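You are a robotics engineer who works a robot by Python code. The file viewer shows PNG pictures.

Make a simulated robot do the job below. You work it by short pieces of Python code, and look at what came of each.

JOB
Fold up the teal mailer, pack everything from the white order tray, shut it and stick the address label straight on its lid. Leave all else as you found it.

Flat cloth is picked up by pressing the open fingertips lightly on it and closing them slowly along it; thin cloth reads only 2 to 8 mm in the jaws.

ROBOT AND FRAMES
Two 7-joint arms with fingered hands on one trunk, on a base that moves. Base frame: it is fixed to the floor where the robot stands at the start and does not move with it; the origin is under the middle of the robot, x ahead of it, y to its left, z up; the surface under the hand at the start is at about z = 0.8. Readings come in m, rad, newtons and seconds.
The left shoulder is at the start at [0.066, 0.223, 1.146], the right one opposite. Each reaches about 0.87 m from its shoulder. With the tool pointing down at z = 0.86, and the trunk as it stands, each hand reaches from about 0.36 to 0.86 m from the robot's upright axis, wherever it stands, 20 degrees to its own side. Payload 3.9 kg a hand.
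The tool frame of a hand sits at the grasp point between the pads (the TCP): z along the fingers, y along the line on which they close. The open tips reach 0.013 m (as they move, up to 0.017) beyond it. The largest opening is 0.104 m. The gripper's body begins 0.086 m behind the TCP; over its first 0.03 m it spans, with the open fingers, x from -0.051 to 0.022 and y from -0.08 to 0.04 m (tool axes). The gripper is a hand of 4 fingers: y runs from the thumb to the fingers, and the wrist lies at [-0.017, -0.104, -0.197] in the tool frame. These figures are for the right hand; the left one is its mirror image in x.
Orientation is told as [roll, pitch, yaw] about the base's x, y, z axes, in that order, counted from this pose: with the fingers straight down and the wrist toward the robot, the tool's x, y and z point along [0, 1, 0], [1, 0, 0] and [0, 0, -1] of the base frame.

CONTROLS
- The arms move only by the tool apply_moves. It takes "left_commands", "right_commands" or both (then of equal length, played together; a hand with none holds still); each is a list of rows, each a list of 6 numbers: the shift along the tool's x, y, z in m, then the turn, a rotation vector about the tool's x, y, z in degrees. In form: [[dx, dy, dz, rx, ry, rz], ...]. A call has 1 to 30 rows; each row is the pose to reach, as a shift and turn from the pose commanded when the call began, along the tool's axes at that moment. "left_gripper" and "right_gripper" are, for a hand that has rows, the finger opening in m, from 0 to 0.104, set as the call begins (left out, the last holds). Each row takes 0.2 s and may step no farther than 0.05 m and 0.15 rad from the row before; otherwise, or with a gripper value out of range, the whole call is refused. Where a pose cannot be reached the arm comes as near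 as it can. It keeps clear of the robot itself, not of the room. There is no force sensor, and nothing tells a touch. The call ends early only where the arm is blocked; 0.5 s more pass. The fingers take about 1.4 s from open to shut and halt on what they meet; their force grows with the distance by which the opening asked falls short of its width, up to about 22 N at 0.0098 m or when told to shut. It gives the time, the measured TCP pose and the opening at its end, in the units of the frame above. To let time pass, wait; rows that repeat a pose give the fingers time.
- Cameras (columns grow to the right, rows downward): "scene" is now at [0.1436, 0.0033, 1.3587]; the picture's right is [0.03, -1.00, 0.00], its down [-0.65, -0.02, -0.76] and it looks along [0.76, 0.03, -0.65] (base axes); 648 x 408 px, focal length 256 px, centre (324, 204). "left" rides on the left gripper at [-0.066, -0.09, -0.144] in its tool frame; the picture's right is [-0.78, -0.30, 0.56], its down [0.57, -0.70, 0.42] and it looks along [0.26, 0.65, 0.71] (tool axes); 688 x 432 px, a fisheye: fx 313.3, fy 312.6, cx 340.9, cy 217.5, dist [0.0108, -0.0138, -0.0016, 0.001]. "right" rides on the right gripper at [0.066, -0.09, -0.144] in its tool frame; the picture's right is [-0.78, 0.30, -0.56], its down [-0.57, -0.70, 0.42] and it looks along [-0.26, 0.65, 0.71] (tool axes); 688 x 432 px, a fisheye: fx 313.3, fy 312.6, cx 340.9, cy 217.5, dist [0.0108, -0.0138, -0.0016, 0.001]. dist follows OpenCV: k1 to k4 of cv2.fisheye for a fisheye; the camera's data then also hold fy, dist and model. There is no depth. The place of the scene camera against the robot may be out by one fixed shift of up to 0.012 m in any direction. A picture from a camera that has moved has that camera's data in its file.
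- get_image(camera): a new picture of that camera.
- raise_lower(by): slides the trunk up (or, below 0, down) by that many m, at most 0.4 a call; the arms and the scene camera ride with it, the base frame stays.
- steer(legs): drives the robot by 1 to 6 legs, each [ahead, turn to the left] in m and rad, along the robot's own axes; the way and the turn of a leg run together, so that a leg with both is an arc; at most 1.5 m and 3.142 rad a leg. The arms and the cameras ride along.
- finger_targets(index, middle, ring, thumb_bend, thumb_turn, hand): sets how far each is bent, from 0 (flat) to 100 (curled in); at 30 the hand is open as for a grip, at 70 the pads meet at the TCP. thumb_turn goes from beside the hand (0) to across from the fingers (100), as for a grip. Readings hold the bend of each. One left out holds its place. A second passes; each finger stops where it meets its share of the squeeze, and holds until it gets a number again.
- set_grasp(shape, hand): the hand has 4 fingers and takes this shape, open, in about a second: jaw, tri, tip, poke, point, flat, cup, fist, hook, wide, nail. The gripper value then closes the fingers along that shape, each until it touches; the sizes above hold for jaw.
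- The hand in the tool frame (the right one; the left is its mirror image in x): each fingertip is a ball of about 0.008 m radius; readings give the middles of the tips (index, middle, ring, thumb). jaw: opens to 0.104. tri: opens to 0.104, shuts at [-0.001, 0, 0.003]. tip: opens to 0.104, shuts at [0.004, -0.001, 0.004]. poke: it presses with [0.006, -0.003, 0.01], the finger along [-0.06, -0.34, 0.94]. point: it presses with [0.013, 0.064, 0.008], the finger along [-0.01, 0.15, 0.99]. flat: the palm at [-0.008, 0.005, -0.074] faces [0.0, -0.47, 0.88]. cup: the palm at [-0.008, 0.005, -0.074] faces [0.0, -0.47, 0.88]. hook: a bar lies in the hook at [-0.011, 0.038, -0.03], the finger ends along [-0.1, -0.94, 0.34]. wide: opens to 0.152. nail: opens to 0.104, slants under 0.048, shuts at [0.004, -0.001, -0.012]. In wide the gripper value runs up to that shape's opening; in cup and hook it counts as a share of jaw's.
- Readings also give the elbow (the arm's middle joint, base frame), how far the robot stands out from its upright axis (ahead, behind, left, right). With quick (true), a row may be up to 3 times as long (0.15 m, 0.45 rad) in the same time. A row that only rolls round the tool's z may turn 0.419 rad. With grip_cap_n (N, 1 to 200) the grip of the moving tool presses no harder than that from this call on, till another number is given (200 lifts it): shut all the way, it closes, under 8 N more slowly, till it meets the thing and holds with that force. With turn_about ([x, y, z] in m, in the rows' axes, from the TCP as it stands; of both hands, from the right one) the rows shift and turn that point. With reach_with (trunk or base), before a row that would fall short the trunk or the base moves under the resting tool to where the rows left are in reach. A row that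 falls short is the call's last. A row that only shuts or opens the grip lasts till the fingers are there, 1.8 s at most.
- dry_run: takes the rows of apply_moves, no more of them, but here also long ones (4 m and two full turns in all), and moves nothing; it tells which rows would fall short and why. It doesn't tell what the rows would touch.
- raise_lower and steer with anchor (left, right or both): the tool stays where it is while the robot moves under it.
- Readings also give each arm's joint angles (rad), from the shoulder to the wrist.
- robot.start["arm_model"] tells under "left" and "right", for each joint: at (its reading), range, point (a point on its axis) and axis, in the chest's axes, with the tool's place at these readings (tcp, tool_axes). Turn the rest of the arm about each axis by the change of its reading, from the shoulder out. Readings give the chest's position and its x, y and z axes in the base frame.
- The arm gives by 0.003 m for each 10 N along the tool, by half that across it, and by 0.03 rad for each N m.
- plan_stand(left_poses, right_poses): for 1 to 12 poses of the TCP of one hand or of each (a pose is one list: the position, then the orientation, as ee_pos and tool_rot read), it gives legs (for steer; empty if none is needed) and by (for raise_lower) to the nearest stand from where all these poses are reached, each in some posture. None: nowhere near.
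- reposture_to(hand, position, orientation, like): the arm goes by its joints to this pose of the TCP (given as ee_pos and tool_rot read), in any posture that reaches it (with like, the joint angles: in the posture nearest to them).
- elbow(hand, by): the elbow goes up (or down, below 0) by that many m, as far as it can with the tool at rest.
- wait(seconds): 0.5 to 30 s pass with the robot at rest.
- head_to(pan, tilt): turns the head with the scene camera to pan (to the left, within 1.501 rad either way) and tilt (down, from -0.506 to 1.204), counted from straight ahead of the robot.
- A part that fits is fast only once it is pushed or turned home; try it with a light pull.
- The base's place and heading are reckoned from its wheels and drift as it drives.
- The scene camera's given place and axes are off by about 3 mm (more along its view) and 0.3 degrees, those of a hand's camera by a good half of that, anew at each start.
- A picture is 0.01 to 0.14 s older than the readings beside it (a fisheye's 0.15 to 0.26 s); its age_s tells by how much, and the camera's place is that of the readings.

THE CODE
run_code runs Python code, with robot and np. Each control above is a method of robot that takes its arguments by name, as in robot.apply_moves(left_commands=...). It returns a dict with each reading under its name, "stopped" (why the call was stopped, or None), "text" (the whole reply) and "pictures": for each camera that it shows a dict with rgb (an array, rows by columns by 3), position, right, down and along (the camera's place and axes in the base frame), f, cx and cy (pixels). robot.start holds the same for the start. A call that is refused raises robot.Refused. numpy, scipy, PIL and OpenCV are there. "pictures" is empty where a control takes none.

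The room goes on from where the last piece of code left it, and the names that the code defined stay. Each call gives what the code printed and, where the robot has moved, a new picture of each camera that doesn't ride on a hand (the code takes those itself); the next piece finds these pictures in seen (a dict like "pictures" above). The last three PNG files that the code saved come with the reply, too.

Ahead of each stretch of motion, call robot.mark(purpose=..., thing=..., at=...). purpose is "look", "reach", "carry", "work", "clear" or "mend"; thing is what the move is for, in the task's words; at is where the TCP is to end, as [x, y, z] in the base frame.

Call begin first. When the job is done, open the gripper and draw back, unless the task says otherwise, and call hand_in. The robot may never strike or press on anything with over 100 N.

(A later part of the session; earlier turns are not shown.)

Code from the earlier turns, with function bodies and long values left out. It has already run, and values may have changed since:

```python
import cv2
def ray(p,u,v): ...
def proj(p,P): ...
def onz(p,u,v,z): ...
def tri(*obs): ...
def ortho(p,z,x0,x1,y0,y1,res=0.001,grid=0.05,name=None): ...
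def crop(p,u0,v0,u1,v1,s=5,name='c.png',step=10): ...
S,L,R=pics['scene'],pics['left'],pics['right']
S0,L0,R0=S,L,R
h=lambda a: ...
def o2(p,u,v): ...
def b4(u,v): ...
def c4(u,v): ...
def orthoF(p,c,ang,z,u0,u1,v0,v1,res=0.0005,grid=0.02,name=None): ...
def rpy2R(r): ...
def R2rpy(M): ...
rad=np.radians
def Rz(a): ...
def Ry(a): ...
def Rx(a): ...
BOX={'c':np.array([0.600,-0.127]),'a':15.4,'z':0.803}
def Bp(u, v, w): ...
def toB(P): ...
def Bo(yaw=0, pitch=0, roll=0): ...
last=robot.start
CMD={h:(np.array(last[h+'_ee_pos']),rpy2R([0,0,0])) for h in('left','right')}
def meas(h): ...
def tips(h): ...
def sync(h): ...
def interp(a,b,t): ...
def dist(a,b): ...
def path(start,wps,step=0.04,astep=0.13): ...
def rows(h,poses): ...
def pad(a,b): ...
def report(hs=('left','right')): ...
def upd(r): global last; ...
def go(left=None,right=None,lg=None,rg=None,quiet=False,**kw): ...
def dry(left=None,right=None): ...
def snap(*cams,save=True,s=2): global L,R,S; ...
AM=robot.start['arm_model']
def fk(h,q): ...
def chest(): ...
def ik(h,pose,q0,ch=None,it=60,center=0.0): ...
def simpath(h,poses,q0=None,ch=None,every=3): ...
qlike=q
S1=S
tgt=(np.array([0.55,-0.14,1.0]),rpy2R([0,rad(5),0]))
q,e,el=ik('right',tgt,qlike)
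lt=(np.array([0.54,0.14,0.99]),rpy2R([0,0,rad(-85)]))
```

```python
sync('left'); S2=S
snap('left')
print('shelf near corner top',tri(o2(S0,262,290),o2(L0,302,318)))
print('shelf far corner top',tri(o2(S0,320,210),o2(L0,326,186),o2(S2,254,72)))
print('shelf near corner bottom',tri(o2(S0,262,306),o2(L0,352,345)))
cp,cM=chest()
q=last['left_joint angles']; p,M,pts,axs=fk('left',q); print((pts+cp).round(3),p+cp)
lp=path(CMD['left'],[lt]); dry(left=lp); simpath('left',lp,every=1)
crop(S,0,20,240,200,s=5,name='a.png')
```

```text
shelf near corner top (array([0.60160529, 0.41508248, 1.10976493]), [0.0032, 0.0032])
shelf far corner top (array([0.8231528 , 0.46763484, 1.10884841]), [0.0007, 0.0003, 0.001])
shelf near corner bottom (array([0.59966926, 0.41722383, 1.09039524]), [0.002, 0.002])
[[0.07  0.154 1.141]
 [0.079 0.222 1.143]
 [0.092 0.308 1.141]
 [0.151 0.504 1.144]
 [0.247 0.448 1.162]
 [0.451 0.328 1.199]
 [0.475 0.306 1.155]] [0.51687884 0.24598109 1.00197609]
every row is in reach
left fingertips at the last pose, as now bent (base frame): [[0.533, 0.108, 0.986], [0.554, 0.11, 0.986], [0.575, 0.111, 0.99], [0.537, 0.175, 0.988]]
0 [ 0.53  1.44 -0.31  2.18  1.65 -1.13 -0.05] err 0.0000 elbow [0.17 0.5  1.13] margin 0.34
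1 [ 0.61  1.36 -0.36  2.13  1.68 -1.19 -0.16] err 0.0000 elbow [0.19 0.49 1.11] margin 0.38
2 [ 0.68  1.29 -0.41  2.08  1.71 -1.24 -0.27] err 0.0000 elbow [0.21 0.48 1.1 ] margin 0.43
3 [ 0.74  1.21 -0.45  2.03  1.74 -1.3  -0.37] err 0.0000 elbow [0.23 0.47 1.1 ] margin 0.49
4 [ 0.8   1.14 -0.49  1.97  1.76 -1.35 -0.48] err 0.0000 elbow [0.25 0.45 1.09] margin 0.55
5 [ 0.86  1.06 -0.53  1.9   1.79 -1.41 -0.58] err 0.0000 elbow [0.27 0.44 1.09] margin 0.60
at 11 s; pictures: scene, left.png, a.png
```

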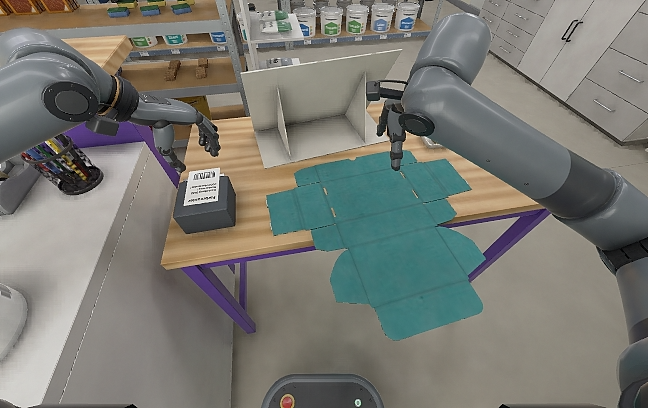

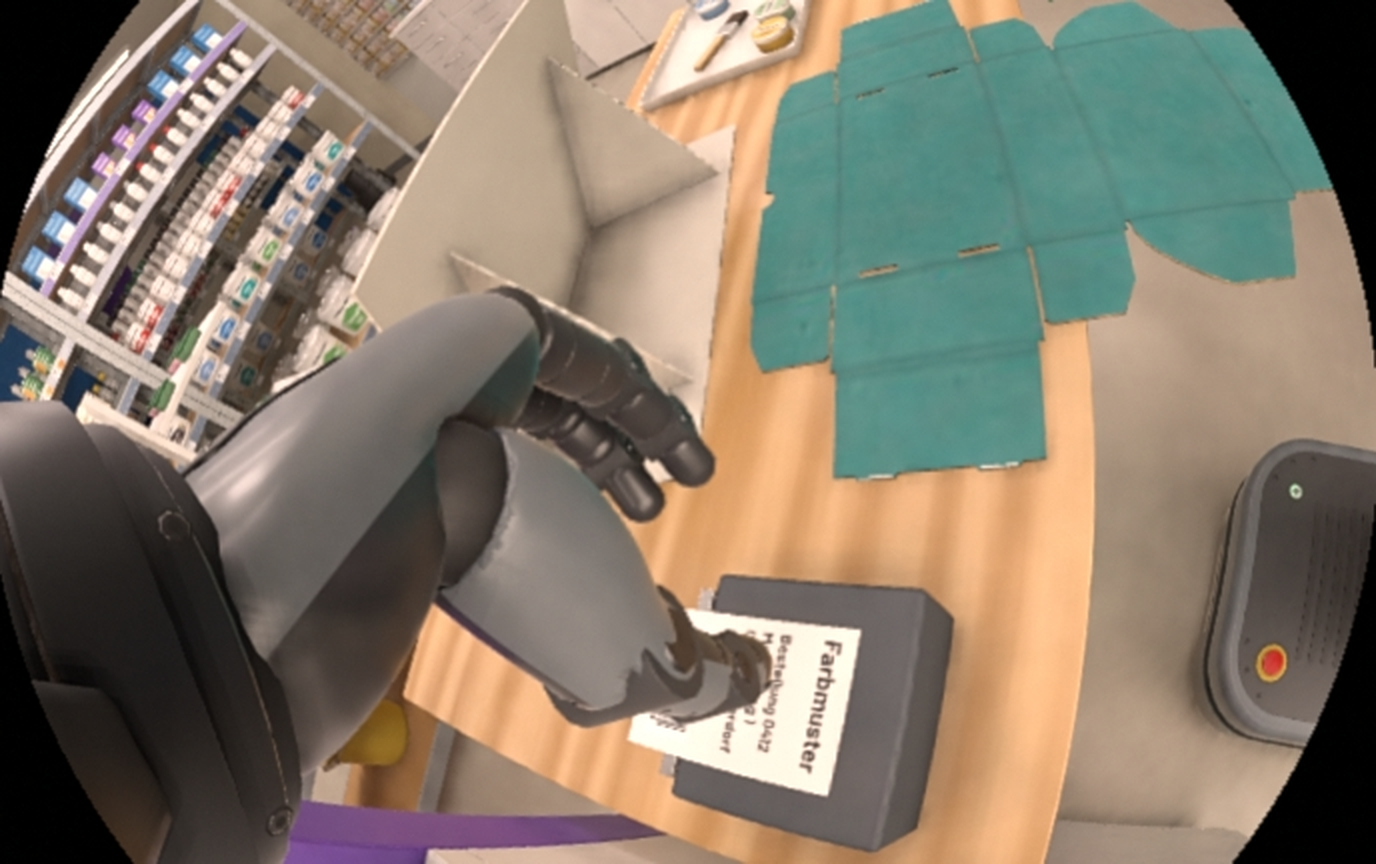

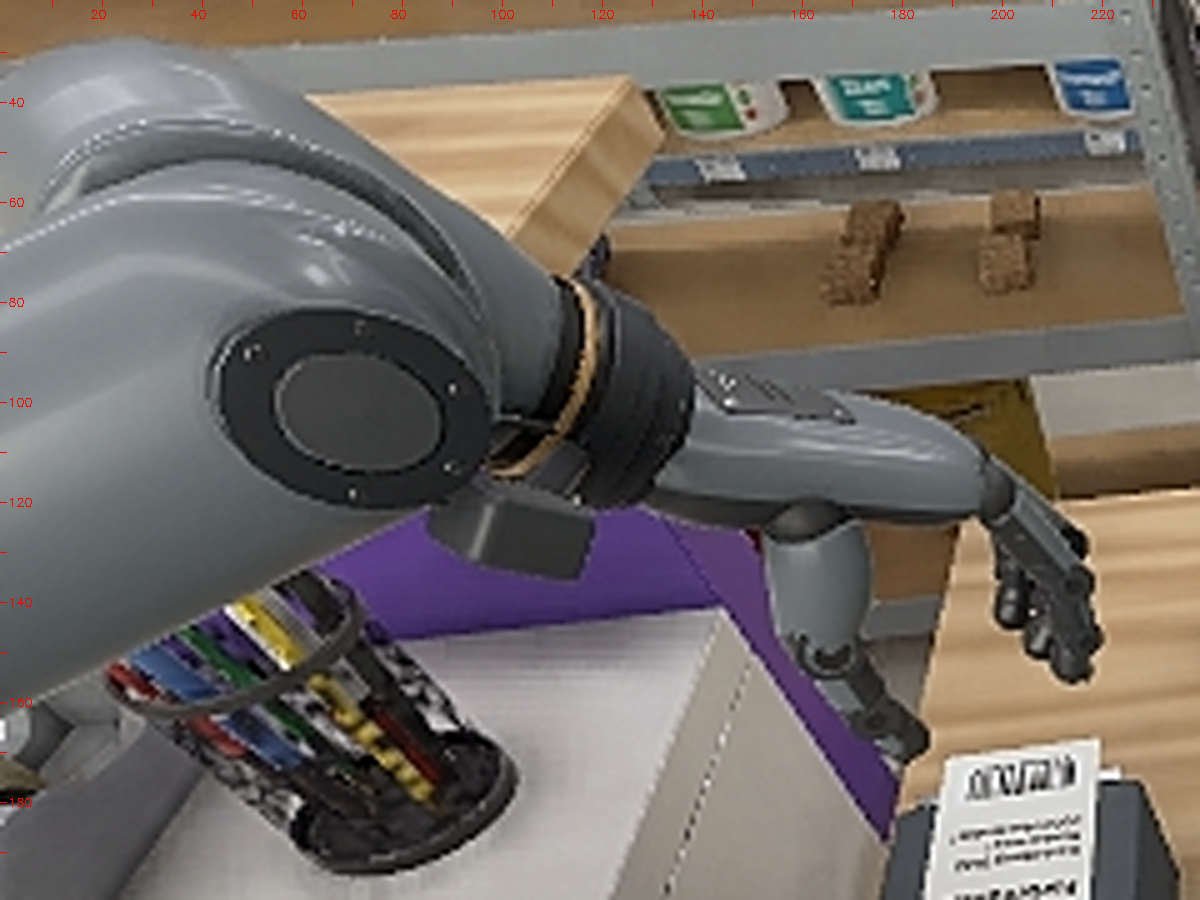

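```python
def camclear(h,q):
    p,M,pts,axs=fk(h,q); sg=1 if h=='right' else -1
    al=np.array([-0.26*sg,0.65,0.71])
    c=p+M@(np.array([0.066*sg,-0.09,-0.144])-0.012*al)
    a=axs[4]*np.sign(axs[4]@(pts[3]-pts[5])); d=c-pts[5]
    s=d@a; rr=d-s*a
    return s,np.linalg.norm(rr),rr@axs[5]
q=np.array(last['left_joint angles']); print('now',np.round(camclear('left',q),3))
for ps in lp:
    q,e,el=ik('left',ps,q); print(q.round(2),np.round(camclear('left',q),3))
print('start',np.round(camclear('left',robot.start['left_joint angles']),3),'right',np.round(camclear('right',last['right_joint angles']),3))
for h in('left','right'):
  print(h,'q7:',np.arange(-3,3.01,0.5))
  for q6 in (-0.6,-0.9,-1.1,-1.2,-1.4,-1.7,1.2,1.7):
    print(q6,' '.join('%3.0f/%3.0f'%tuple(np.array(camclear(h,[0.5,1,0,1.5,1,q6,q7])[:2])*1000) for q7 in np.arange(-3,3.01,0.5)))
```

```text
now [-0.005  0.097  0.087]
[ 0.53  1.44 -0.31  2.18  1.65 -1.13 -0.05] [0.006 0.097 0.085]
[ 0.61  1.36 -0.36  2.13  1.68 -1.19 -0.16] [0.017 0.095 0.081]
[ 0.68  1.29 -0.41  2.08  1.71 -1.24 -0.27] [0.028 0.093 0.077]
[ 0.74  1.21 -0.45  2.03  1.74 -1.3  -0.37] [0.039 0.089 0.072]
[ 0.8   1.14 -0.49  1.97  1.76 -1.35 -0.48] [0.048 0.084 0.067]
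[ 0.86  1.06 -0.53  1.9   1.79 -1.41 -0.58] [0.058 0.078 0.06 ]
start [-0.053  0.081  0.078] right [-0.06   0.076 -0.059]
left q7: [-3.  -2.5 -2.  -1.5 -1.  -0.5  0.   0.5  1.   1.5  2.   2.5  3. ]
-0.6 -37/ 89 -13/ 96   7/ 97  17/ 95  15/ 96   1/ 97 -20/ 95 -45/ 86 -67/ 70 -80/ 55 -81/ 52 -71/ 66 -51/ 82
-0.9 -31/ 92   3/ 97  30/ 92  44/ 86  41/ 88  23/ 94  -8/ 96 -42/ 87 -72/ 65 -90/ 35 -92/ 29 -78/ 57 -50/ 83
-1.1 -26/ 93  13/ 96  44/ 86  60/ 76  57/ 78  36/ 90   1/ 97 -38/ 89 -72/ 65 -93/ 27 -95/ 17 -79/ 56 -47/ 84
-1.2 -23/ 94  18/ 95  50/ 83  67/ 70  64/ 73  42/ 87   6/ 97 -35/ 90 -71/ 66 -93/ 28 -95/ 17 -78/ 57 -45/ 86
-1.4 -15/ 96  27/ 93  62/ 75  79/ 56  76/ 60  52/ 81  14/ 96 -29/ 92 -67/ 70 -90/ 37 -92/ 29 -74/ 62 -39/ 88
-1.7  -4/ 97  39/ 89  74/ 63  92/ 32  88/ 40  64/ 72  26/ 93 -17/ 95 -55/ 79 -78/ 57 -81/ 53 -63/ 74 -28/ 93
1.2  -6/ 97 -46/ 85 -79/ 56 -95/ 16 -92/ 29 -70/ 67 -34/ 91   7/ 97  42/ 87  64/ 72  67/ 70  50/ 83  17/ 95
1.7  14/ 96 -29/ 92 -64/ 73 -81/ 52 -78/ 57 -54/ 80 -16/ 95  27/ 93  65/ 71  89/ 39  91/ 32  73/ 64  38/ 89
right q7: [-3.  -2.5 -2.  -1.5 -1.  -0.5  0.   0.5  1.   1.5  2.   2.5  3. ]
-0.6 -37/ 89 -13/ 96   7/ 97  17/ 95  15/ 96   1/ 97 -20/ 95 -45/ 86 -67/ 70 -80/ 55 -81/ 52 -71/ 66 -51/ 82
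-0.9 -31/ 92   3/ 97  30/ 92  44/ 86  41/ 88  22/ 94  -8/ 97 -42/ 87 -72/ 65 -90/ 35 -92/ 29 -78/ 57 -50/ 83
-1.1 -26/ 93  13/ 96  44/ 86  60/ 76  57/ 78  36/ 90   1/ 97 -38/ 89 -72/ 65 -93/ 27 -95/ 17 -79/ 56 -47/ 84
-1.2 -22/ 94  18/ 95  50/ 83  67/ 70  64/ 73  42/ 87   6/ 97 -35/ 90 -71/ 66 -93/ 28 -95/ 17 -78/ 57 -45/ 86
-1.4 -15/ 96  27/ 93  62/ 75  79/ 56  76/ 60  52/ 82  14/ 96 -29/ 92 -67/ 70 -90/ 37 -92/ 29 -74/ 62 -39/ 88
-1.7  -4/ 97  39/ 88  74/ 63  92/ 31  88/ 40  64/ 72  26/ 93 -17/ 95 -55/ 79 -78/ 57 -81/ 53 -63/ 74 -28/ 93
1.2  -6/ 97 -46/ 85 -79/ 56 -95/ 16 -92/ 29 -70/ 67 -34/ 91   7/ 97  43/ 87  64/ 72  67/ 70  50/ 83  17/ 95
1.7  14/ 96 -29/ 92 -64/ 73 -81/ 52 -78/ 57 -54/ 80 -16/ 96  27/ 93  65/ 71  89/ 39  91/ 32  73/ 64  38/ 89
at 11 s; pictures: none, as the robot has not moved
```

```python
def camclear(h,q):
    p,M,pts,axs=fk(h,q); sg=1 if h=='right' else -1
    al=np.array([-0.26*sg,0.65,0.71])
    c=p+M@(np.array([0.066*sg,-0.09,-0.144])-0.012*al)
    a=axs[4]*np.sign(axs[4]@(pts[3]-pts[5])); hub=pts[4]+a*((pts[5]-pts[4])@a)
    d=c-hub; s=max(0,d@a)
    return np.linalg.norm(d-s*a)
q=np.array(last['left_joint angles']); print('now',np.round(camclear('left',q),3))
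for ps in lp:
    q,e,el=ik('left',ps,q); print(q.round(2),np.round(camclear('left',q),3))
print('start',np.round(camclear('left',robot.start['left_joint angles']),3),np.round(camclear('right',robot.start['right_joint angles']),3),'right',np.round(camclear('right',last['right_joint angles']),3))
for h in('left','right'):
  print(h,'q7: ',' '.join('%4.1f'%x for x in np.arange(-3,3.01,0.25)))
  for q6 in (0,-0.3,-0.6,-0.8,-1.0,-1.2,-1.4,-1.7,-2,0.6,1.2,1.7):
    print('%8.1f '%q6,' '.join('%4.0f'%(camclear(h,[0.5,1,0,1.5,1,q6,q7])*1000) for q7 in np.arange(-3,3.01,0.25)))
```

```text
now 0.049
[ 0.53  1.44 -0.31  2.18  1.65 -1.13 -0.05] 0.052
[ 0.61  1.36 -0.36  2.13  1.68 -1.19 -0.16] 0.053
[ 0.68  1.29 -0.41  2.08  1.71 -1.24 -0.27] 0.053
[ 0.74  1.21 -0.45  2.03  1.74 -1.3  -0.37] 0.053
[ 0.8   1.14 -0.49  1.97  1.76 -1.35 -0.48] 0.051
[ 0.86  1.06 -0.53  1.9   1.79 -1.41 -0.58] 0.049
start 0.06 0.149 right 0.077
left q7:  -3.0 -2.8 -2.5 -2.2 -2.0 -1.8 -1.5 -1.2 -1.0 -0.8 -0.5 -0.2  0.0  0.2  0.5  0.8  1.0  1.2  1.5  1.8  2.0  2.2  2.5  2.8  3.0
     0.0   155  155  152  148  141  133  123  111   98   85   72   60   51   48   51   60   72   86   99  112  123  133  142  148  152
    -0.3   155  155  152  148  141  133  123  111   98   85   72   60   51   48   51   60   72   86   99  112  123  133  142  148  152
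    -0.6   155  155  152  148  141  132  121  110   97   84   72   60   51   48   51   60   72   86   99  112  123  133  142  148  152
    -0.8   155  155  152  147  139  129  117  105   93   81   70   60   51   48   51   60   72   86   99  112  123  133  142  148  152
    -1.0   155  155  152  146  136  124  111   97   85   74   65   58   51   48   51   60   72   86   99  112  123  133  142  148  152
    -1.2   155  155  151  143  132  118  103   88   75   65   58   54   50   48   51   60   72   86   99  112  123  133  142  148  152
    -1.4   155  155  150  140  127  111   93   77   62   53   49   49   49   48   51   60   72   86   99  112  123  133  142  148  152
    -1.7   155  154  147  136  120  102   81   61   43   32   31   37   44   47   51   60   72   86   99  112  123  133  142  148  152
    -2.0   155  152  145  133  117   98   77   55   33   14   11   25   36   45   51   60   72   86   99  112  123  133  142  148  152
     0.6   155  155  152  148  141  133  123  111   98   85   72   60   51   48   51   60   72   85   98  110  122  133  141  148  152
     1.2   155  155  152  148  141  133  123  111   98   85   72   60   51   48   51   54   59   65   75   88  103  119  133  144  152
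     1.7   154  155  152  148  141  133  123  111   98   85   72   60   51   47   43   37   31   33   44   62   83  103  121  137  148
right q7:  -3.0 -2.8 -2.5 -2.2 -2.0 -1.8 -1.5 -1.2 -1.0 -0.8 -0.5 -0.2  0.0  0.2  0.5  0.8  1.0  1.2  1.5  1.8  2.0  2.2  2.5  2.8  3.0
     0.0   155  155  152  148  141  133  122  111   98   85   72   60   51   48   51   60   72   86   99  112  123  133  142  148  152
    -0.3   155  155  152  148  141  133  122  111   98   85   72   60   51   48   51   60   72   86   99  112  123  133  142  148  152
    -0.6   155  155  152  148  141  132  121  109   97   84   72   60   51   48   51   60   72   86   99  112  123  133  142  148  152
    -0.8   155  155  152  147  139  129  117  105   93   81   70   60   51   48   51   60   72   86   99  112  123  133  142  148  152
    -1.0   155  155  152  146  136  124  111   97   85   74   65   58   51   48   51   60   72   86   99  112  123  133  142  148  152
    -1.2   155  155  151  143  132  118  102   88   75   65   58   54   51   48   51   60   72   86   99  112  123  133  142  148  152
    -1.4   155  154  150  140  127  111   93   76   62   53   49   49   49   48   51   60   72   86   99  112  123  133  142  148  152
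    -1.7   155  154  147  136  120  102   81   61   43   32   31   37   44   47   51   60   72   86   99  112  123  133  142  148  152
    -2.0   155  152  145  133  117   98   77   55   33   14   11   25   36   45   51   60   72   86   99  112  123  133  142  148  152
     0.6   155  155  152  148  141  133  122  111   98   85   72   60   51   48   51   60   72   85   98  110  122  133  141  148  152
     1.2   155  155  152  148  141  133  122  111   98   85   72   60   51   48   51   54   59   65   75   88  103  119  133  144  152
     1.7   154  155  152  148  141  133  122  111   98   85   72   60   51   47   43   37   31   33   44   62   83  103  121  137  148
at 11 s; pictures: none, as the robot has not moved
```

```python
def cammargin(h,q):
    p,M,pts,axs=fk(h,q); sg=1 if h=='right' else -1
    al=np.array([-0.26*sg,0.65,0.71])
    c=p+M@(np.array([0.066*sg,-0.09,-0.144])-0.012*al)
    a=axs[4]*np.sign(axs[4]@(pts[3]-pts[5])); hub=pts[4]+a*((pts[5]-pts[4])@a)
    d=c-hub; s=max(0,d@a)
    return 1000*(np.linalg.norm(d-s*a)-min(0.064,0.047+0.55*s))
def selfmotion(h,pose,q0,ch,n=14,st=0.12):
    q,e,el=ik(h,pose,q0,ch,it=150)
    if e>1e-3: return []
    out=[(q,el)]
    for sg in(1,-1):
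        qq=q.copy(); prev=None
        for i in range(n):
            p,M,pts,axs=fk(h,qq); J=np.r_[np.cross(axs,p-pts).T,axs.T]; nv=np.linalg.svd(J)[2][-1]
            if prev is None: nv*=sg*np.sign(nv[2])
            elif nv@prev<0: nv=-nv
            prev=nv; q2,e,el=ik(h,pose,qq+st*nv*2,ch)
            if e>1e-3 or np.abs(q2-qq).max()<0.02: break
            qq=q2; out.append((qq,el)) if sg>0 else out.insert(0,(qq,el))
    return out
def chB(d,dz,v=0,yaw=0): 
    p=Bp(-d*1000,v,0); p[2]=1.146+dz; return p,Rz(BOX['a']+yaw)
keys={'front':(Bp(135,-100,10),Bo(0,5)),'front2':(Bp(30,-100,70),Bo(0,5)),'side':(Bp(0,-265,10),Bo(90,-5)),'side2':(Bp(0,-115,25),Bo(90)),'hold':(Bp(-20,-70,15),Bo(60))}
for d,dz in[(0.5,0.1),(0.5,0.2),(0.45,0.2),(0.5,0.27)]:
    print('d',d,'dz',dz)
    for k,ps in keys.items():
        sm=selfmotion('right',ps,[0.6,1.1,-0.4,1.6,1.3,-1.0,0.0],chB(d,dz))
        print('  ',k,' | '.join('%.2f:%.0f(%.1f,%.1f)'%(el[2]-1.146-dz,cammargin('right',q),q[5],q[6]) for q,el in sm[::2] if el[2]-1.146-dz>-0.2), 'q4',sm and sm[len(sm)//2][0][3].round(2))
```

```text
d 0.5 dz 0.1
   front 0.05:88(-0.4,2.3) | 0.04:81(-0.4,2.1) | 0.00:69(-0.6,1.8) | -0.04:58(-0.8,1.6) | -0.10:47(-0.9,1.4) | -0.15:36(-1.0,1.2) | -0.20:24(-1.1,1.0) q4 1.47
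   front2 0.13:93(-0.6,2.4) | 0.09:83(-0.7,2.2) | 0.04:73(-0.9,1.9) | -0.02:63(-1.0,1.7) | -0.08:54(-1.2,1.5) | -0.14:43(-1.3,1.3) | -0.20:31(-1.4,1.1) q4 2.01
   side 0.02:75(-0.8,-1.9) | -0.00:66(-0.8,-1.7) | -0.03:57(-0.9,-1.6) | -0.07:48(-0.9,-1.5) | -0.11:39(-1.1,-1.4) | -0.16:27(-1.2,-1.3) q4 1.57
   side2 0.06:78(-0.4,-1.6) | 0.05:71(-0.4,-1.4) | 0.02:58(-0.5,-1.2) | -0.02:44(-0.6,-1.0) | -0.06:31(-0.7,-0.9) | -0.11:20(-0.9,-0.9) | -0.17:11(-1.1,-0.9) q4 1.78
   hold 0.01:73(-0.1,1.9) | 0.01:56(-0.1,1.6) | -0.00:38(-0.2,1.2) | -0.02:20(-0.3,0.9) | -0.05:7(-0.4,0.6) | -0.09:1(-0.5,0.3) | -0.14:1(-0.7,0.1) | -0.19:6(-0.9,-0.1) q4 1.99
d 0.5 dz 0.2
   front -0.05:90(-0.3,2.3) | -0.06:80(-0.4,2.1) | -0.09:67(-0.5,1.8) | -0.13:54(-0.7,1.5) | -0.17:42(-0.8,1.3) q4 1.09
   front2 0.04:97(-0.6,2.6) | 0.01:89(-0.7,2.3) | -0.03:78(-0.8,2.0) | -0.08:67(-0.9,1.8) | -0.13:55(-1.0,1.6) | -0.19:43(-1.1,1.3) q4 1.75
   side -0.07:81(-0.8,-2.0) | -0.08:74(-0.8,-1.9) | -0.10:65(-0.9,-1.8) | -0.13:57(-1.0,-1.7) | -0.17:48(-1.1,-1.6) q4 1.22
   side2 -0.03:84(-0.4,-1.7) | -0.05:73(-0.4,-1.5) | -0.07:59(-0.5,-1.3) | -0.11:46(-0.6,-1.1) | -0.15:32(-0.8,-1.1) | -0.20:26(-1.0,-1.1) q4 1.48
   hold -0.09:76(0.0,2.0) | -0.09:61(-0.0,1.7) | -0.09:43(-0.1,1.3) | -0.10:24(-0.2,1.0) | -0.12:9(-0.2,0.6) | -0.14:1(-0.4,0.3) | -0.18:3(-0.5,0.0) q4 1.7
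d 0.45 dz 0.2
   front -0.03:96(-0.4,2.5) | -0.04:90(-0.5,2.3) | -0.07:78(-0.6,2.0) | -0.11:65(-0.7,1.8) | -0.16:53(-0.8,1.5) q4 1.35
   front2 0.04:98(-0.7,2.6) | 0.01:90(-0.8,2.4) | -0.04:80(-0.9,2.1) | -0.09:69(-1.0,1.8) | -0.14:58(-1.1,1.6) | -0.19:45(-1.2,1.4) q4 1.9
   side -0.05:88(-0.7,-2.0) | -0.07:78(-0.7,-1.9) | -0.09:65(-0.8,-1.7) | -0.13:56(-0.9,-1.6) | -0.17:48(-1.0,-1.5) q4 1.45
   side2 -0.02:84(-0.3,-1.7) | -0.02:76(-0.3,-1.5) | -0.04:64(-0.3,-1.2) | -0.07:54(-0.4,-1.0) | -0.11:44(-0.5,-1.0) | -0.15:31(-0.7,-1.0) | -0.20:23(-0.9,-1.0) q4 1.71
   hold -0.07:83(-0.1,2.2) | -0.08:68(-0.1,1.8) | -0.09:50(-0.2,1.5) | -0.11:31(-0.2,1.1) | -0.13:14(-0.3,0.8) | -0.15:3(-0.4,0.4) | -0.19:1(-0.5,0.1) q4 1.83
d 0.5 dz 0.27
   front -0.13:83(-0.2,2.2) | -0.14:73(-0.3,1.9) | -0.16:60(-0.4,1.7) | -0.19:47(-0.5,1.4) | -0.20:1(-0.4,0.4) | -0.19:1(-0.4,0.3) | -0.18:1(-0.3,0.3) q4 0.55
   front2 -0.02:99(-0.6,2.6) | -0.05:92(-0.6,2.4) | -0.08:81(-0.7,2.1) | -0.13:69(-0.8,1.8) | -0.17:56(-0.9,1.6) q4 1.51
   side -0.14:80(-1.0,-2.1) | -0.15:76(-1.0,-2.1) | -0.16:71(-1.0,-2.0) | -0.18:65(-1.1,-1.9) | -0.20:75(-1.5,-2.3) | -0.18:79(-1.4,-2.3) q4 0.8
   side2 -0.10:85(-0.5,-1.8) | -0.11:76(-0.5,-1.6) | -0.13:64(-0.6,-1.4) | -0.16:51(-0.7,-1.3) | -0.20:41(-0.8,-1.3) q4 1.19
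   hold -0.17:71(0.1,1.9) | -0.16:57(0.1,1.6) | -0.16:40(-0.0,1.3) | -0.16:22(-0.1,0.9) | -0.16:7(-0.1,0.6) | -0.18:1(-0.2,0.2) q4 1.43
at 11 s; pictures: none, as the robot has not moved
```

```python
print([onz(L,u,v,0.8).round(3) for u,v in[(680,300),(685,216),(670,130),(655,370)]],[onz(L,u,v,0.27).round(3) for u,v in[(680,300),(604,300)]])
robot.mark(purpose='reach',thing='teal mailer',at=[0.68,-0.25,1.15])
upd(robot.raise_lower(by=0.15))
upd(robot.steer(legs=[[0,-1.403],[0.211,0],[0.11,1.672]]))
print(last['text'])
sync('left');sync('right'); snap('scene','left','right')
```

```text
[array([0.252, 0.163, 0.8  ]), array([0.25 , 0.068, 0.8  ]), array([ 0.258, -0.054,  0.8  ]), array([0.267, 0.236, 0.8  ])] [array([0.017, 0.019, 0.27 ]), array([0.262, 0.057, 0.27 ])]
time: 23.2
left_ee_pos: [0.5487, 0.108, 1.152]
left_tool_rot: [0.004, 0.003, -0.464]
left_finger_gap: 0.0494
left_shape: jaw
left_bend: [51.0, 51.0, 51.0, 52.0, 100.0]
left_fingertips: [[-0.0103, 0.0322, 0.004], [0.0113, 0.0317, 0.0042], [0.0322, 0.0331, 0.0009], [0.0006, -0.0343, 0.0031]]
left_joint angles: [0.445, 1.529, -0.251, 2.215, 1.621, -1.075, 0.07]
left_elbow: [0.1255, 0.2595, 1.292]
right_ee_pos: [0.6825, -0.2564, 1.1502]
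right_tool_rot: [0.003, 0.09, 0.266]
right_finger_gap: 0.1039
right_shape: jaw
right_bend: [30.0, 30.0, 30.0, 30.0, 98.0]
right_fingertips: [[0.0125, 0.0589, 0.0032], [-0.0112, 0.0603, 0.0044], [-0.0347, 0.0601, 0.0005], [-0.0003, -0.0606, 0.0008]]
right_joint angles: [0.831, 0.948, -0.618, 2.185, 0.885, -1.712, 1.082]
right_elbow: [0.4974, -0.5957, 1.2075]
trunk travel left (down, up): [-0.743, 0.197]
robot x, y, heading: [0.1123, -0.2641, 0.263]
stands out: [0.63, 0.241, 0.573, 0.493]
chest position: [0.1159, -0.2659, 1.2896]
chest axes: [[0.9649, 0.2625, 0.0], [-0.2625, 0.9649, 0.0003], [0.0, -0.0003, 1.0]]
head pan, tilt: [0.0, 0.901]
at 23 s; pictures: scene, scene.png, left.png, right.png
```

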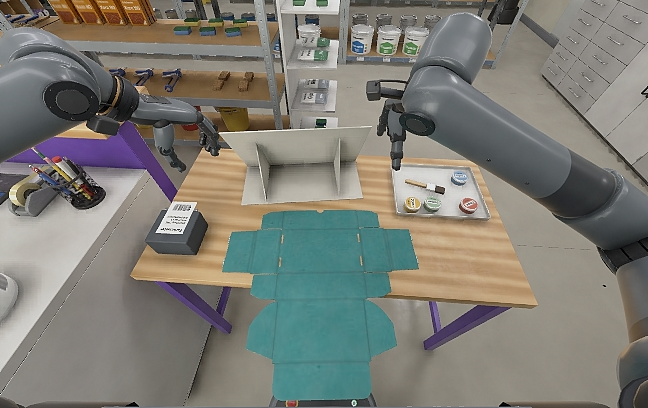

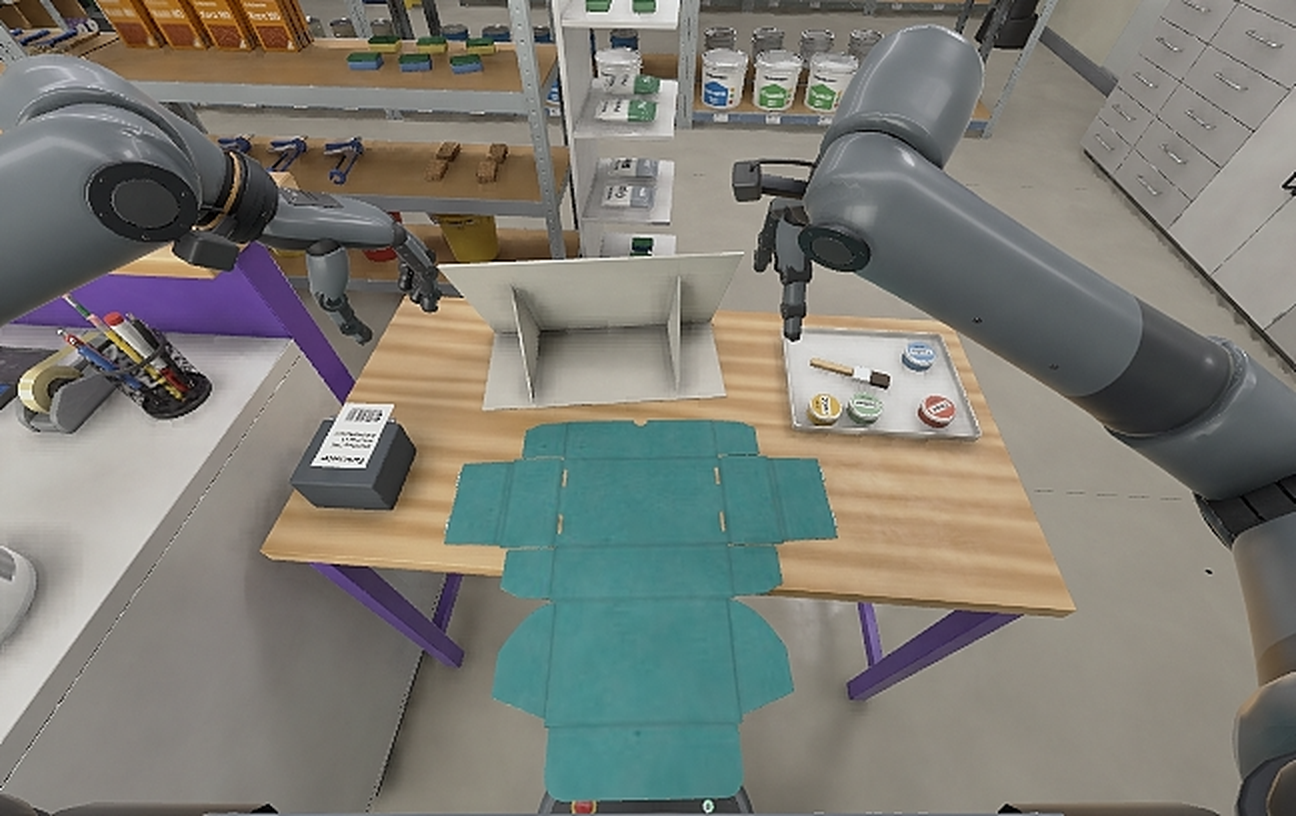

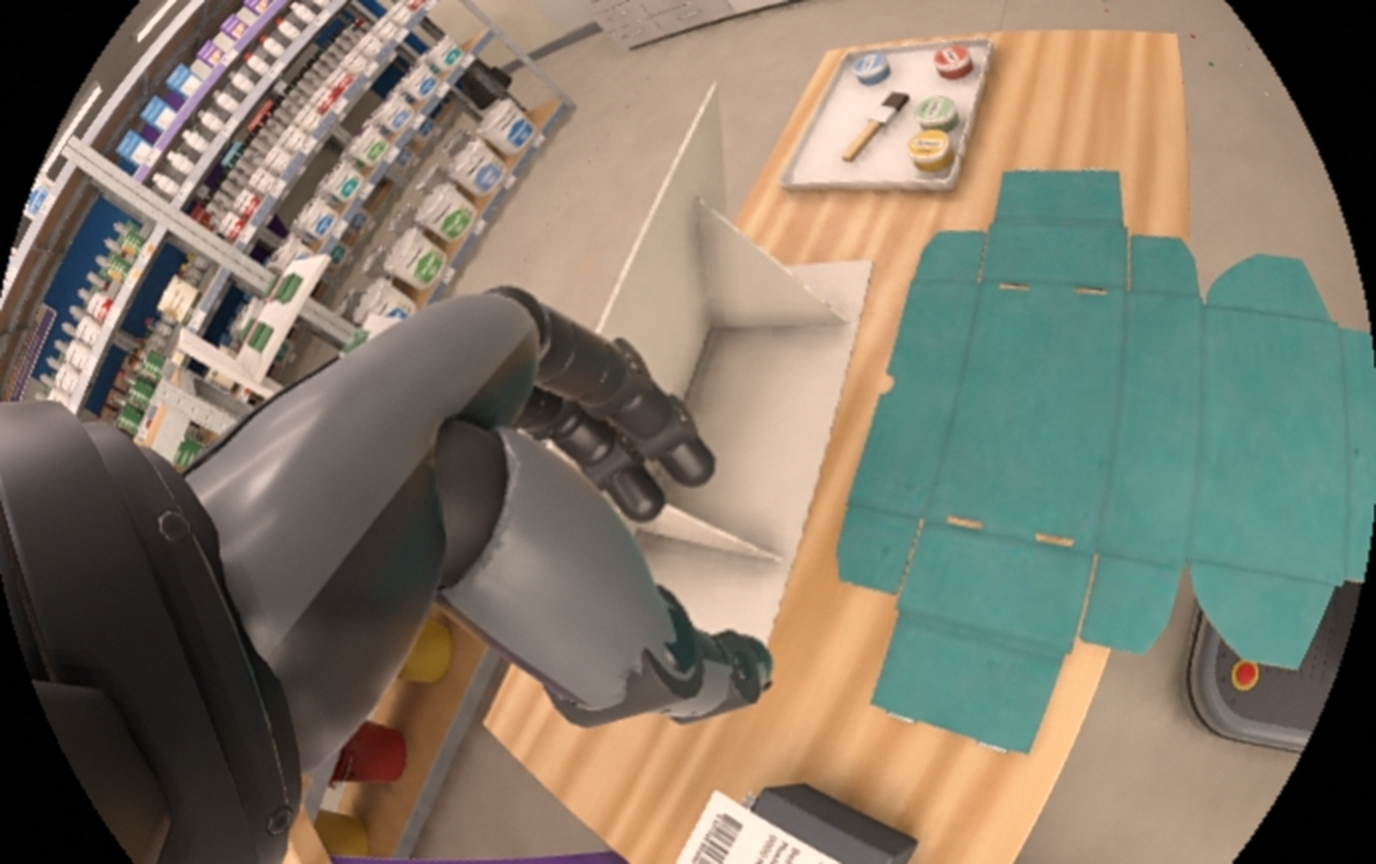

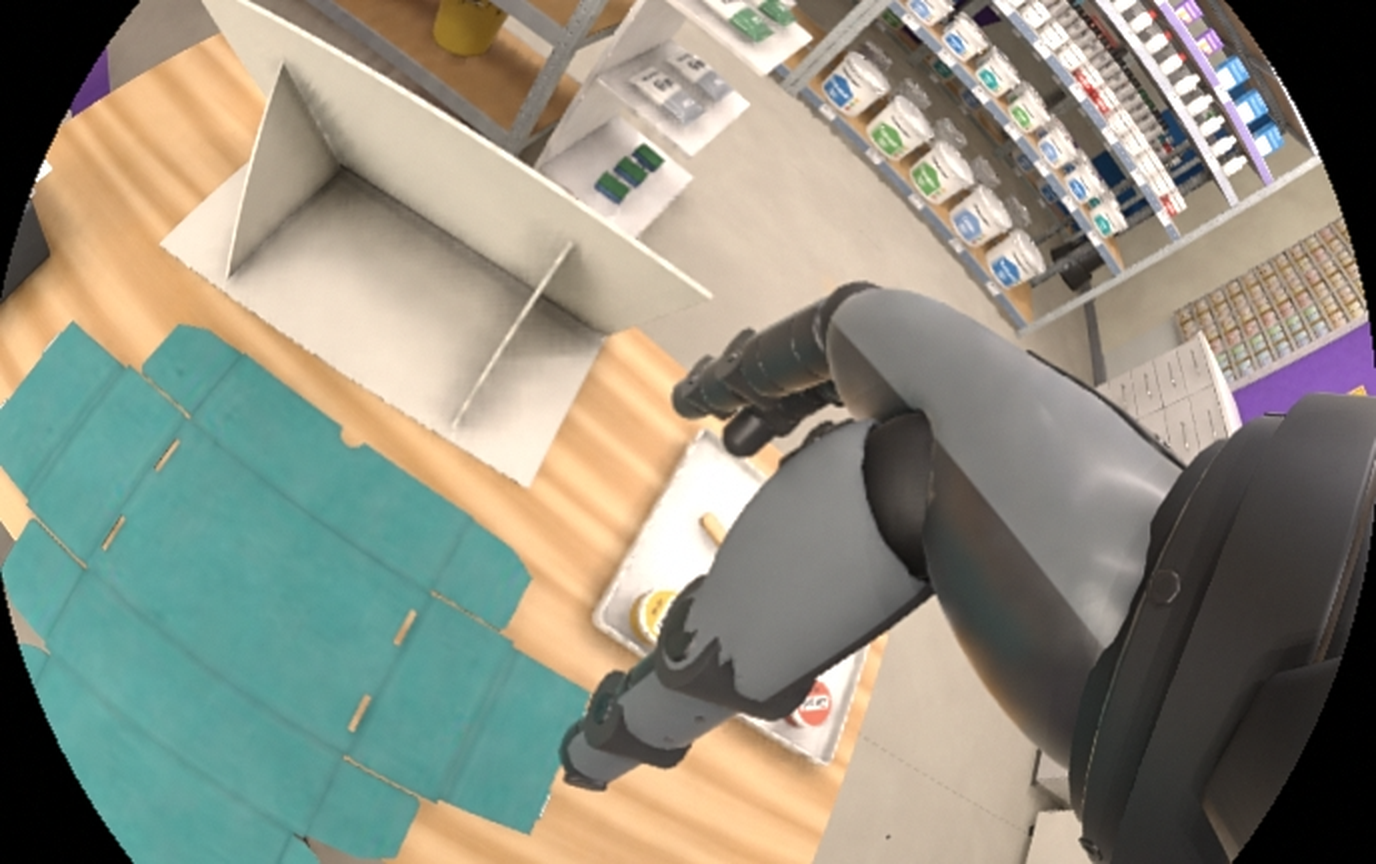

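```python
S3,L3,R3=S,L,R
def tealness(im):
    im=im.astype(np.float32); return (im[...,1]-im[...,0])/(im.sum(-1)/3+10)
def slotfit(p,guess,z):
    out=[]
    for (u,v) in guess:
        im=orthoF(p,BOX['c'],rad(BOX['a']),z,(u-30)/1000,(u+30)/1000,(v-18)/1000,(v+18)/1000,grid=0)
        t=tealness(im); w=np.clip(np.median(t)-t-0.12,0,None)
        if w.sum()<1: out.append(None); continue
        n,lab,st,ce=cv2.connectedComponentsWithStats((w>0).astype(np.uint8)); k=1+np.argmax(st[1:,4]); w=w*(lab==k)
        r,c=np.indices(w.shape); rr=(w*r).sum()/w.sum(); cc=(w*c).sum()/w.sum()
        uu,vv=u+30-rr*0.5,v+18-cc*0.5; P=Bp(uu,vv,0); P[2]=z
        out.append((round(uu,1),round(vv,1),proj(p,P)))
    return out
G=[(39,116),(-39,116),(39,-116),(-39,-116)]
res={n:slotfit(p,G,0.803) for n,p in dict(S=S,L=L,R=R).items()}
for n in res: print(n,[r and r[:2] for r in res[n]])
for i in range(4):
    X,e=tri((S,*res['S'][i][2]),(L,*res['L'][i][2]),(R,*res['R'][i][2])); X2,e2=tri((L,*res['L'][i][2]),(R,*res['R'][i][2])); print(toB(X).round(1),e,toB(X2).round(1),e2)
orthoF(R,BOX['c'],rad(BOX['a']),0.803,-0.2,0.22,-0.32,0.32,name='a.png')
orthoF(L,BOX['c'],rad(BOX['a']),0.803,-0.38,0.22,-0.32,0.32,name='b.png')
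print('standTR',toB(tri(o2(S,742,253),o2(L,715,85),o2(R,712,297))[0]),'TL',toB(onz(*o2(S,438,265),1.085)))
```

```text
S [(np.float64(35.4), np.float64(122.5)), (np.float64(-40.6), np.float64(121.6)), (np.float64(39.1), np.float64(-112.3)), (np.float64(-37.0), np.float64(-113.3))]
L [(np.float64(34.0), np.float64(118.6)), (np.float64(-43.0), np.float64(117.9)), (np.float64(36.8), np.float64(-117.3)), (np.float64(-39.8), np.float64(-117.9))]
R [(np.float64(36.6), np.float64(121.8)), (np.float64(-40.7), np.float64(120.8)), (np.float64(39.0), np.float64(-115.0)), (np.float64(-37.5), np.float64(-116.1))]
[ 34.3 120.6   3.2] [0.0015, 0.0016, 0.0019] [ 34.6 119.8   3.9] [0.0015, 0.0015]
[-42.1 119.7   3.7] [0.0012, 0.0015, 0.0016] [-42.  119.    3.5] [0.0014, 0.0014]
[  36.9 -113.5    4.3] [0.0018, 0.0015, 0.0019] [  37.3 -115.1    2.9] [0.0014, 0.0014]
[ -38.8 -114.5    3.8] [0.0017, 0.0016, 0.0019] [ -38.7 -116.2    2. ] [0.0014, 0.0014]
Traceback (most recent call last):
  File "code15", line 23, in <module>
    print('standTR',toB(tri(o2(S,742,253),o2(L,715,85),o2(R,712,297))[0]),'TL',toB(onz(*o2(S,438,265),1.085)))
                            ~~^^^^^^^^^^^
  File "code2", line 65, in o2
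    def o2(p,u,v): return (p,h(u),h(v))
                             ~^^^
TypeError: 'str' object is not callable
at 23 s; pictures: a.png, b.png
```

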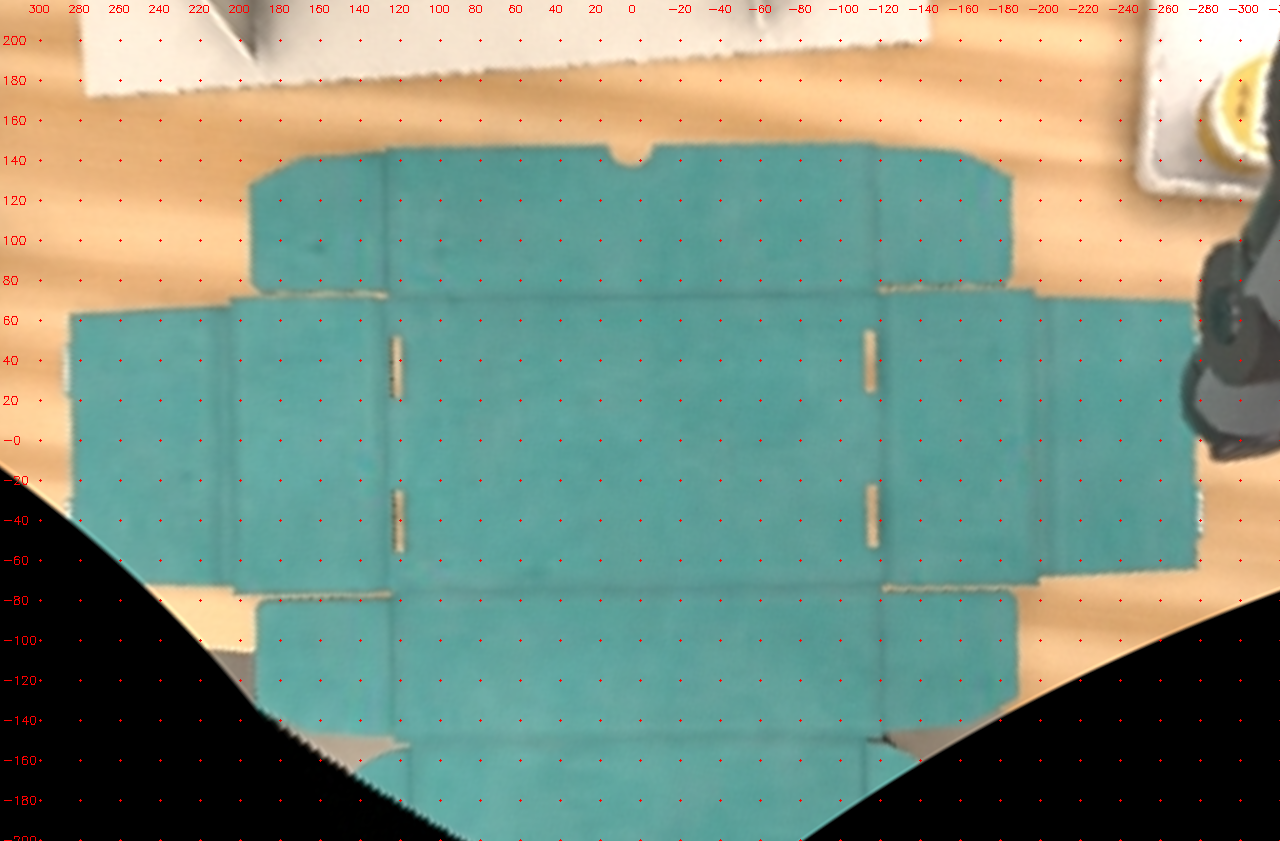

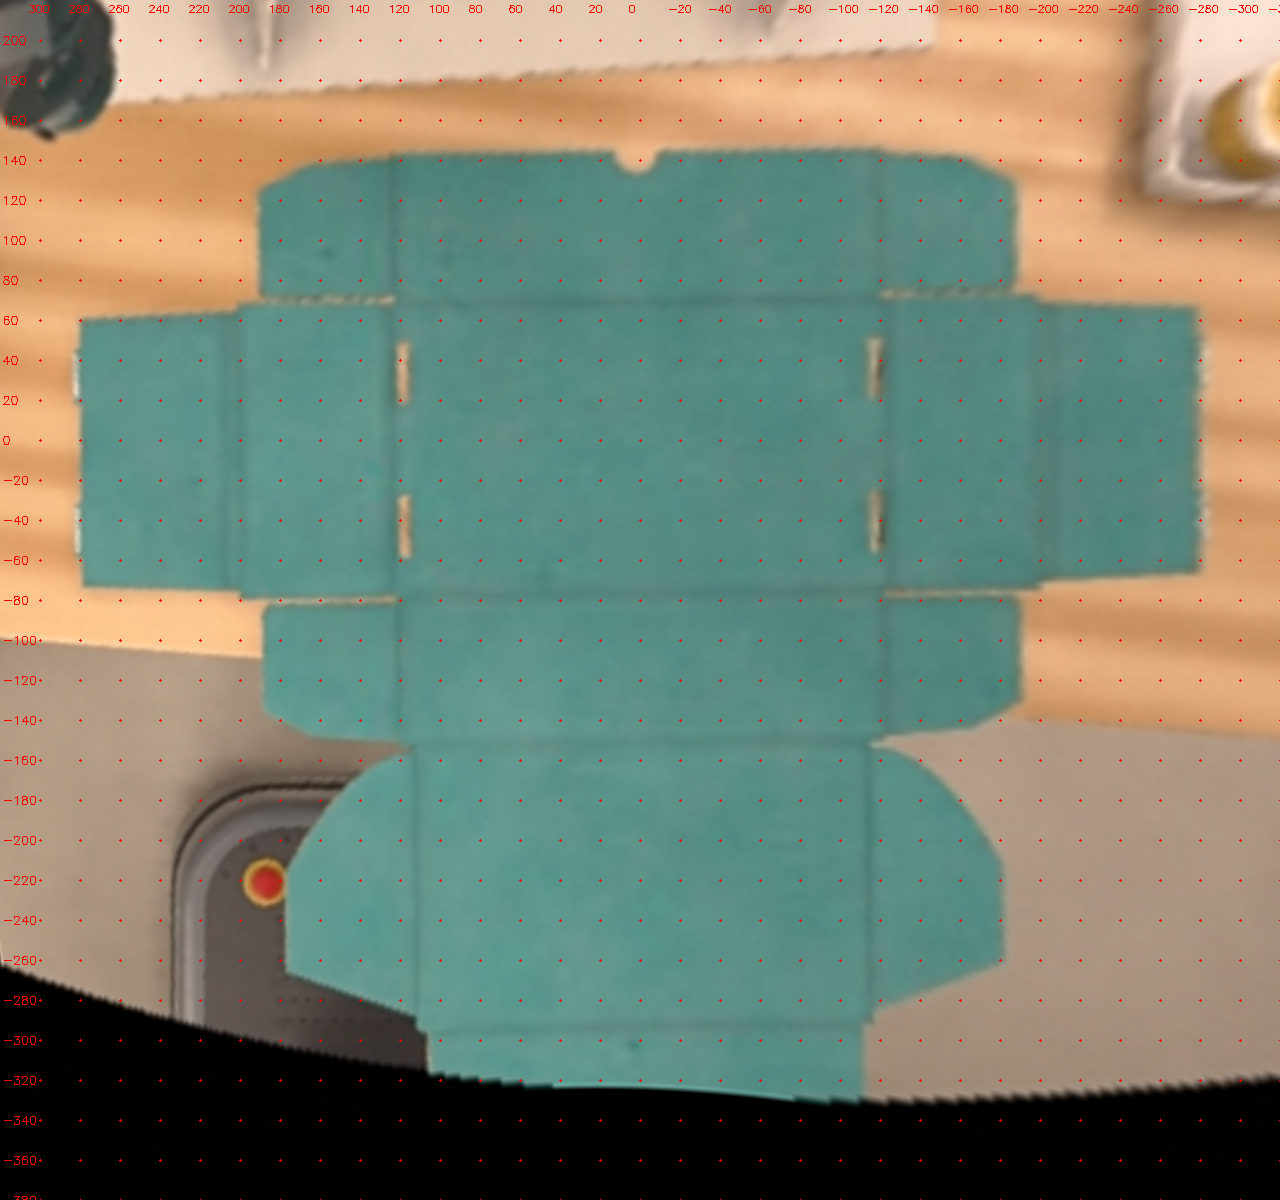

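```python
def o2(p,u,v): return (p,u/2-0.25,v/2-0.25)
P=Bp(-2.1,2.3,0); BOX.update(c=P[:2],a=16.1,z=0.8065)
print('standTR',toB(tri(o2(S,742,253),o2(L,715,85),o2(R,712,297))[0]),'TL',toB(onz(*o2(S,438,265),1.085)))
def simpath(h,poses,q0=None,ch=None,every=3):
    q=np.array(last[h+'_joint angles'] if q0 is None else q0); rg=np.array(AM[h]['range'])
    for i,ps in enumerate(poses):
        q,e,el=ik(h,ps,q,ch); cm=cammargin(h,q)
        if i%every==0 or i==len(poses)-1 or e>1e-3 or cm<0: print(h[0],i,q.round(2),'err %.4f'%e,'elbowB',toB(el).round(0),'lim %.2f'%np.min(np.minimum(q-rg[:,0],rg[:,1]-q)),'cam %.0f'%cm)
    return q
lp=path(CMD['left'],[(Bp(-30,130,110),Bo(-45)),(Bp(-30,72,35),Bo(-90))]); simpath('left',lp,every=2)
rp=path(CMD['right'],[(Bp(90,-110,130),Bo(0,5)),(Bp(130,-95,40),Bo(0,6))]); simpath('right',rp)
robot.mark(purpose='reach',thing='front wall of the teal mailer',at=Bp(130,-95,40).tolist())
upd(robot.set_grasp(shape='nail',hand='right')); print(last['right_fingertips'],last['right_bend'],last['right_finger_gap'])
```

```text
standTR [ 239.09100517 -145.95534072  258.49211561] TL [189.02845146 258.23029208 278.5       ]
l 0 [ 0.4   1.51 -0.31  2.27  1.51 -1.01  0.12] err 0.0000 elbowB [-346.  501.  476.] lim 0.25 cam 1
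l 2 [ 0.36  1.4  -0.48  2.32  1.25 -0.93  0.22] err 0.0000 elbowB [-342.  496.  440.] lim 0.19 cam 1
l 4 [ 0.32  1.26 -0.66  2.3   0.96 -0.89  0.28] err 0.0000 elbowB [-338.  483.  394.] lim 0.21 cam 1
l 6 [ 0.28  1.09 -0.81  2.21  0.72 -0.85  0.32] err 0.0000 elbowB [-340.  461.  345.] lim 0.30 cam 1
l 8 [ 0.38  1.08 -0.9   2.13  0.91 -0.79  0.03] err 0.0000 elbowB [-317.  455.  349.] lim 0.38 cam 3
l 10 [ 0.49  1.03 -0.99  2.03  1.13 -0.77 -0.28] err 0.0000 elbowB [-291.  442.  350.] lim 0.48 cam 13
l 12 [ 0.59  0.95 -1.05  1.9   1.34 -0.81 -0.61] err 0.0000 elbowB [-265.  423.  345.] lim 0.61 cam 16
l 13 [ 0.63  0.9  -1.07  1.83  1.42 -0.85 -0.76] err 0.0000 elbowB [-253.  411.  341.] lim 0.68 cam 16
r 0 [ 0.8   0.92 -0.69  2.16  0.81 -1.64  1.09] err 0.0000 elbowB [-232. -420.  386.] lim 0.36 cam 30
r 3 [ 0.72  0.82 -0.88  1.99  0.59 -1.44  1.1 ] err 0.0000 elbowB [-238. -401.  348.] lim 0.53 cam 31
r 6 [ 0.7   0.67 -1.02  1.69  0.45 -1.22  1.1 ] err 0.0000 elbowB [-233. -366.  318.] lim 0.79 cam 31
r 8 [ 0.73  0.54 -1.08  1.41  0.43 -1.07  1.08] err 0.0000 elbowB [-221. -329.  305.] lim 0.94 cam 30
[[0.0123, 0.0582, 0.0034], [-0.0111, -0.0026, -0.0442], [-0.0299, -0.007, -0.0478], [-0.0003, -0.0606, 0.0008]] [32.0, 92.0, 91.0, 30.0, 98.0] 0.0983
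at 24 s; pictures: scene
```

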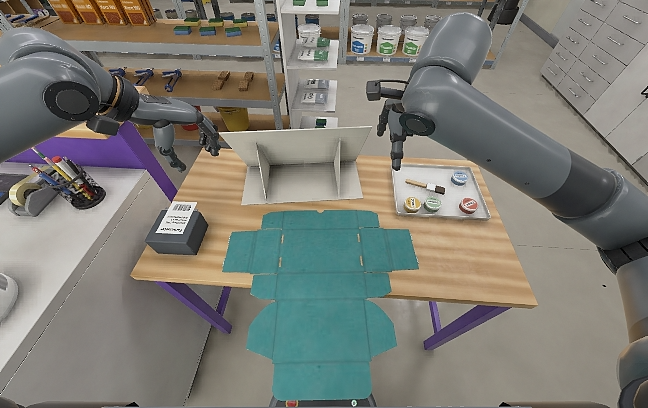

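```python
def resample(start,poses,n):
    allp=[start]+poses; out=[]
    for i in range(1,n+1):
        t=i/n*len(poses); k=min(int(np.floor(t-1e-9)),len(poses)-1); out.append(interp(allp[k],allp[k+1],t-k))
    return out
def both(lp,rp):
    n=max(len(lp),len(rp)); return resample(CMD['left'],lp,n),resample(CMD['right'],rp,n)
lp,rp=both(lp,rp)
go(left=lp,right=rp,lg=0.05,rg=0.03)
print(last['right_fingertips'],last['left_elbow'],last['right_elbow'],last['chest position'])
snap('left','right','scene')
```

```text
left tcpB [-33.3  71.7  35.6] errB [-3.3 -0.3  0.6] aerr [-0.1  0.3 -0.4] gap 0.0494 jaw bend [51.0, 51.0, 51.0, 52.0, 100.0]
   tipsB [[-43.8, 39.5, 31.7], [-22.2, 39.9, 31.3], [-1.3, 38.4, 34.5], [-32.5, 106.0, 32.5]] q [0.604, 0.888, -1.047, 1.833, 1.412, -0.876, -0.766]
right tcpB [130.5 -94.9  39. ] errB [ 0.5  0.1 -1. ] aerr [-0.  -0.1  0.2] gap 0.0307 nail bend [70.0, 93.0, 95.0, 50.0, 100.0]
   tipsB [[153.0, -85.7, 49.0], [131.3, -105.9, 85.3], [129.4, -124.9, 93.1], [107.9, -93.1, 54.3]] q [0.73, 0.538, -1.08, 1.403, 0.431, -1.065, 1.077]
[[0.0091, 0.0213, -0.0123], [-0.0111, -0.0041, -0.0461], [-0.0301, -0.0068, -0.0537], [0.0018, -0.0241, -0.0129]] [0.2405, 0.197, 1.1433] [0.476, -0.5048, 1.1143] [0.1163, -0.2656, 1.2896]
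at 27 s; pictures: scene, left.png, right.png, scene.png
```

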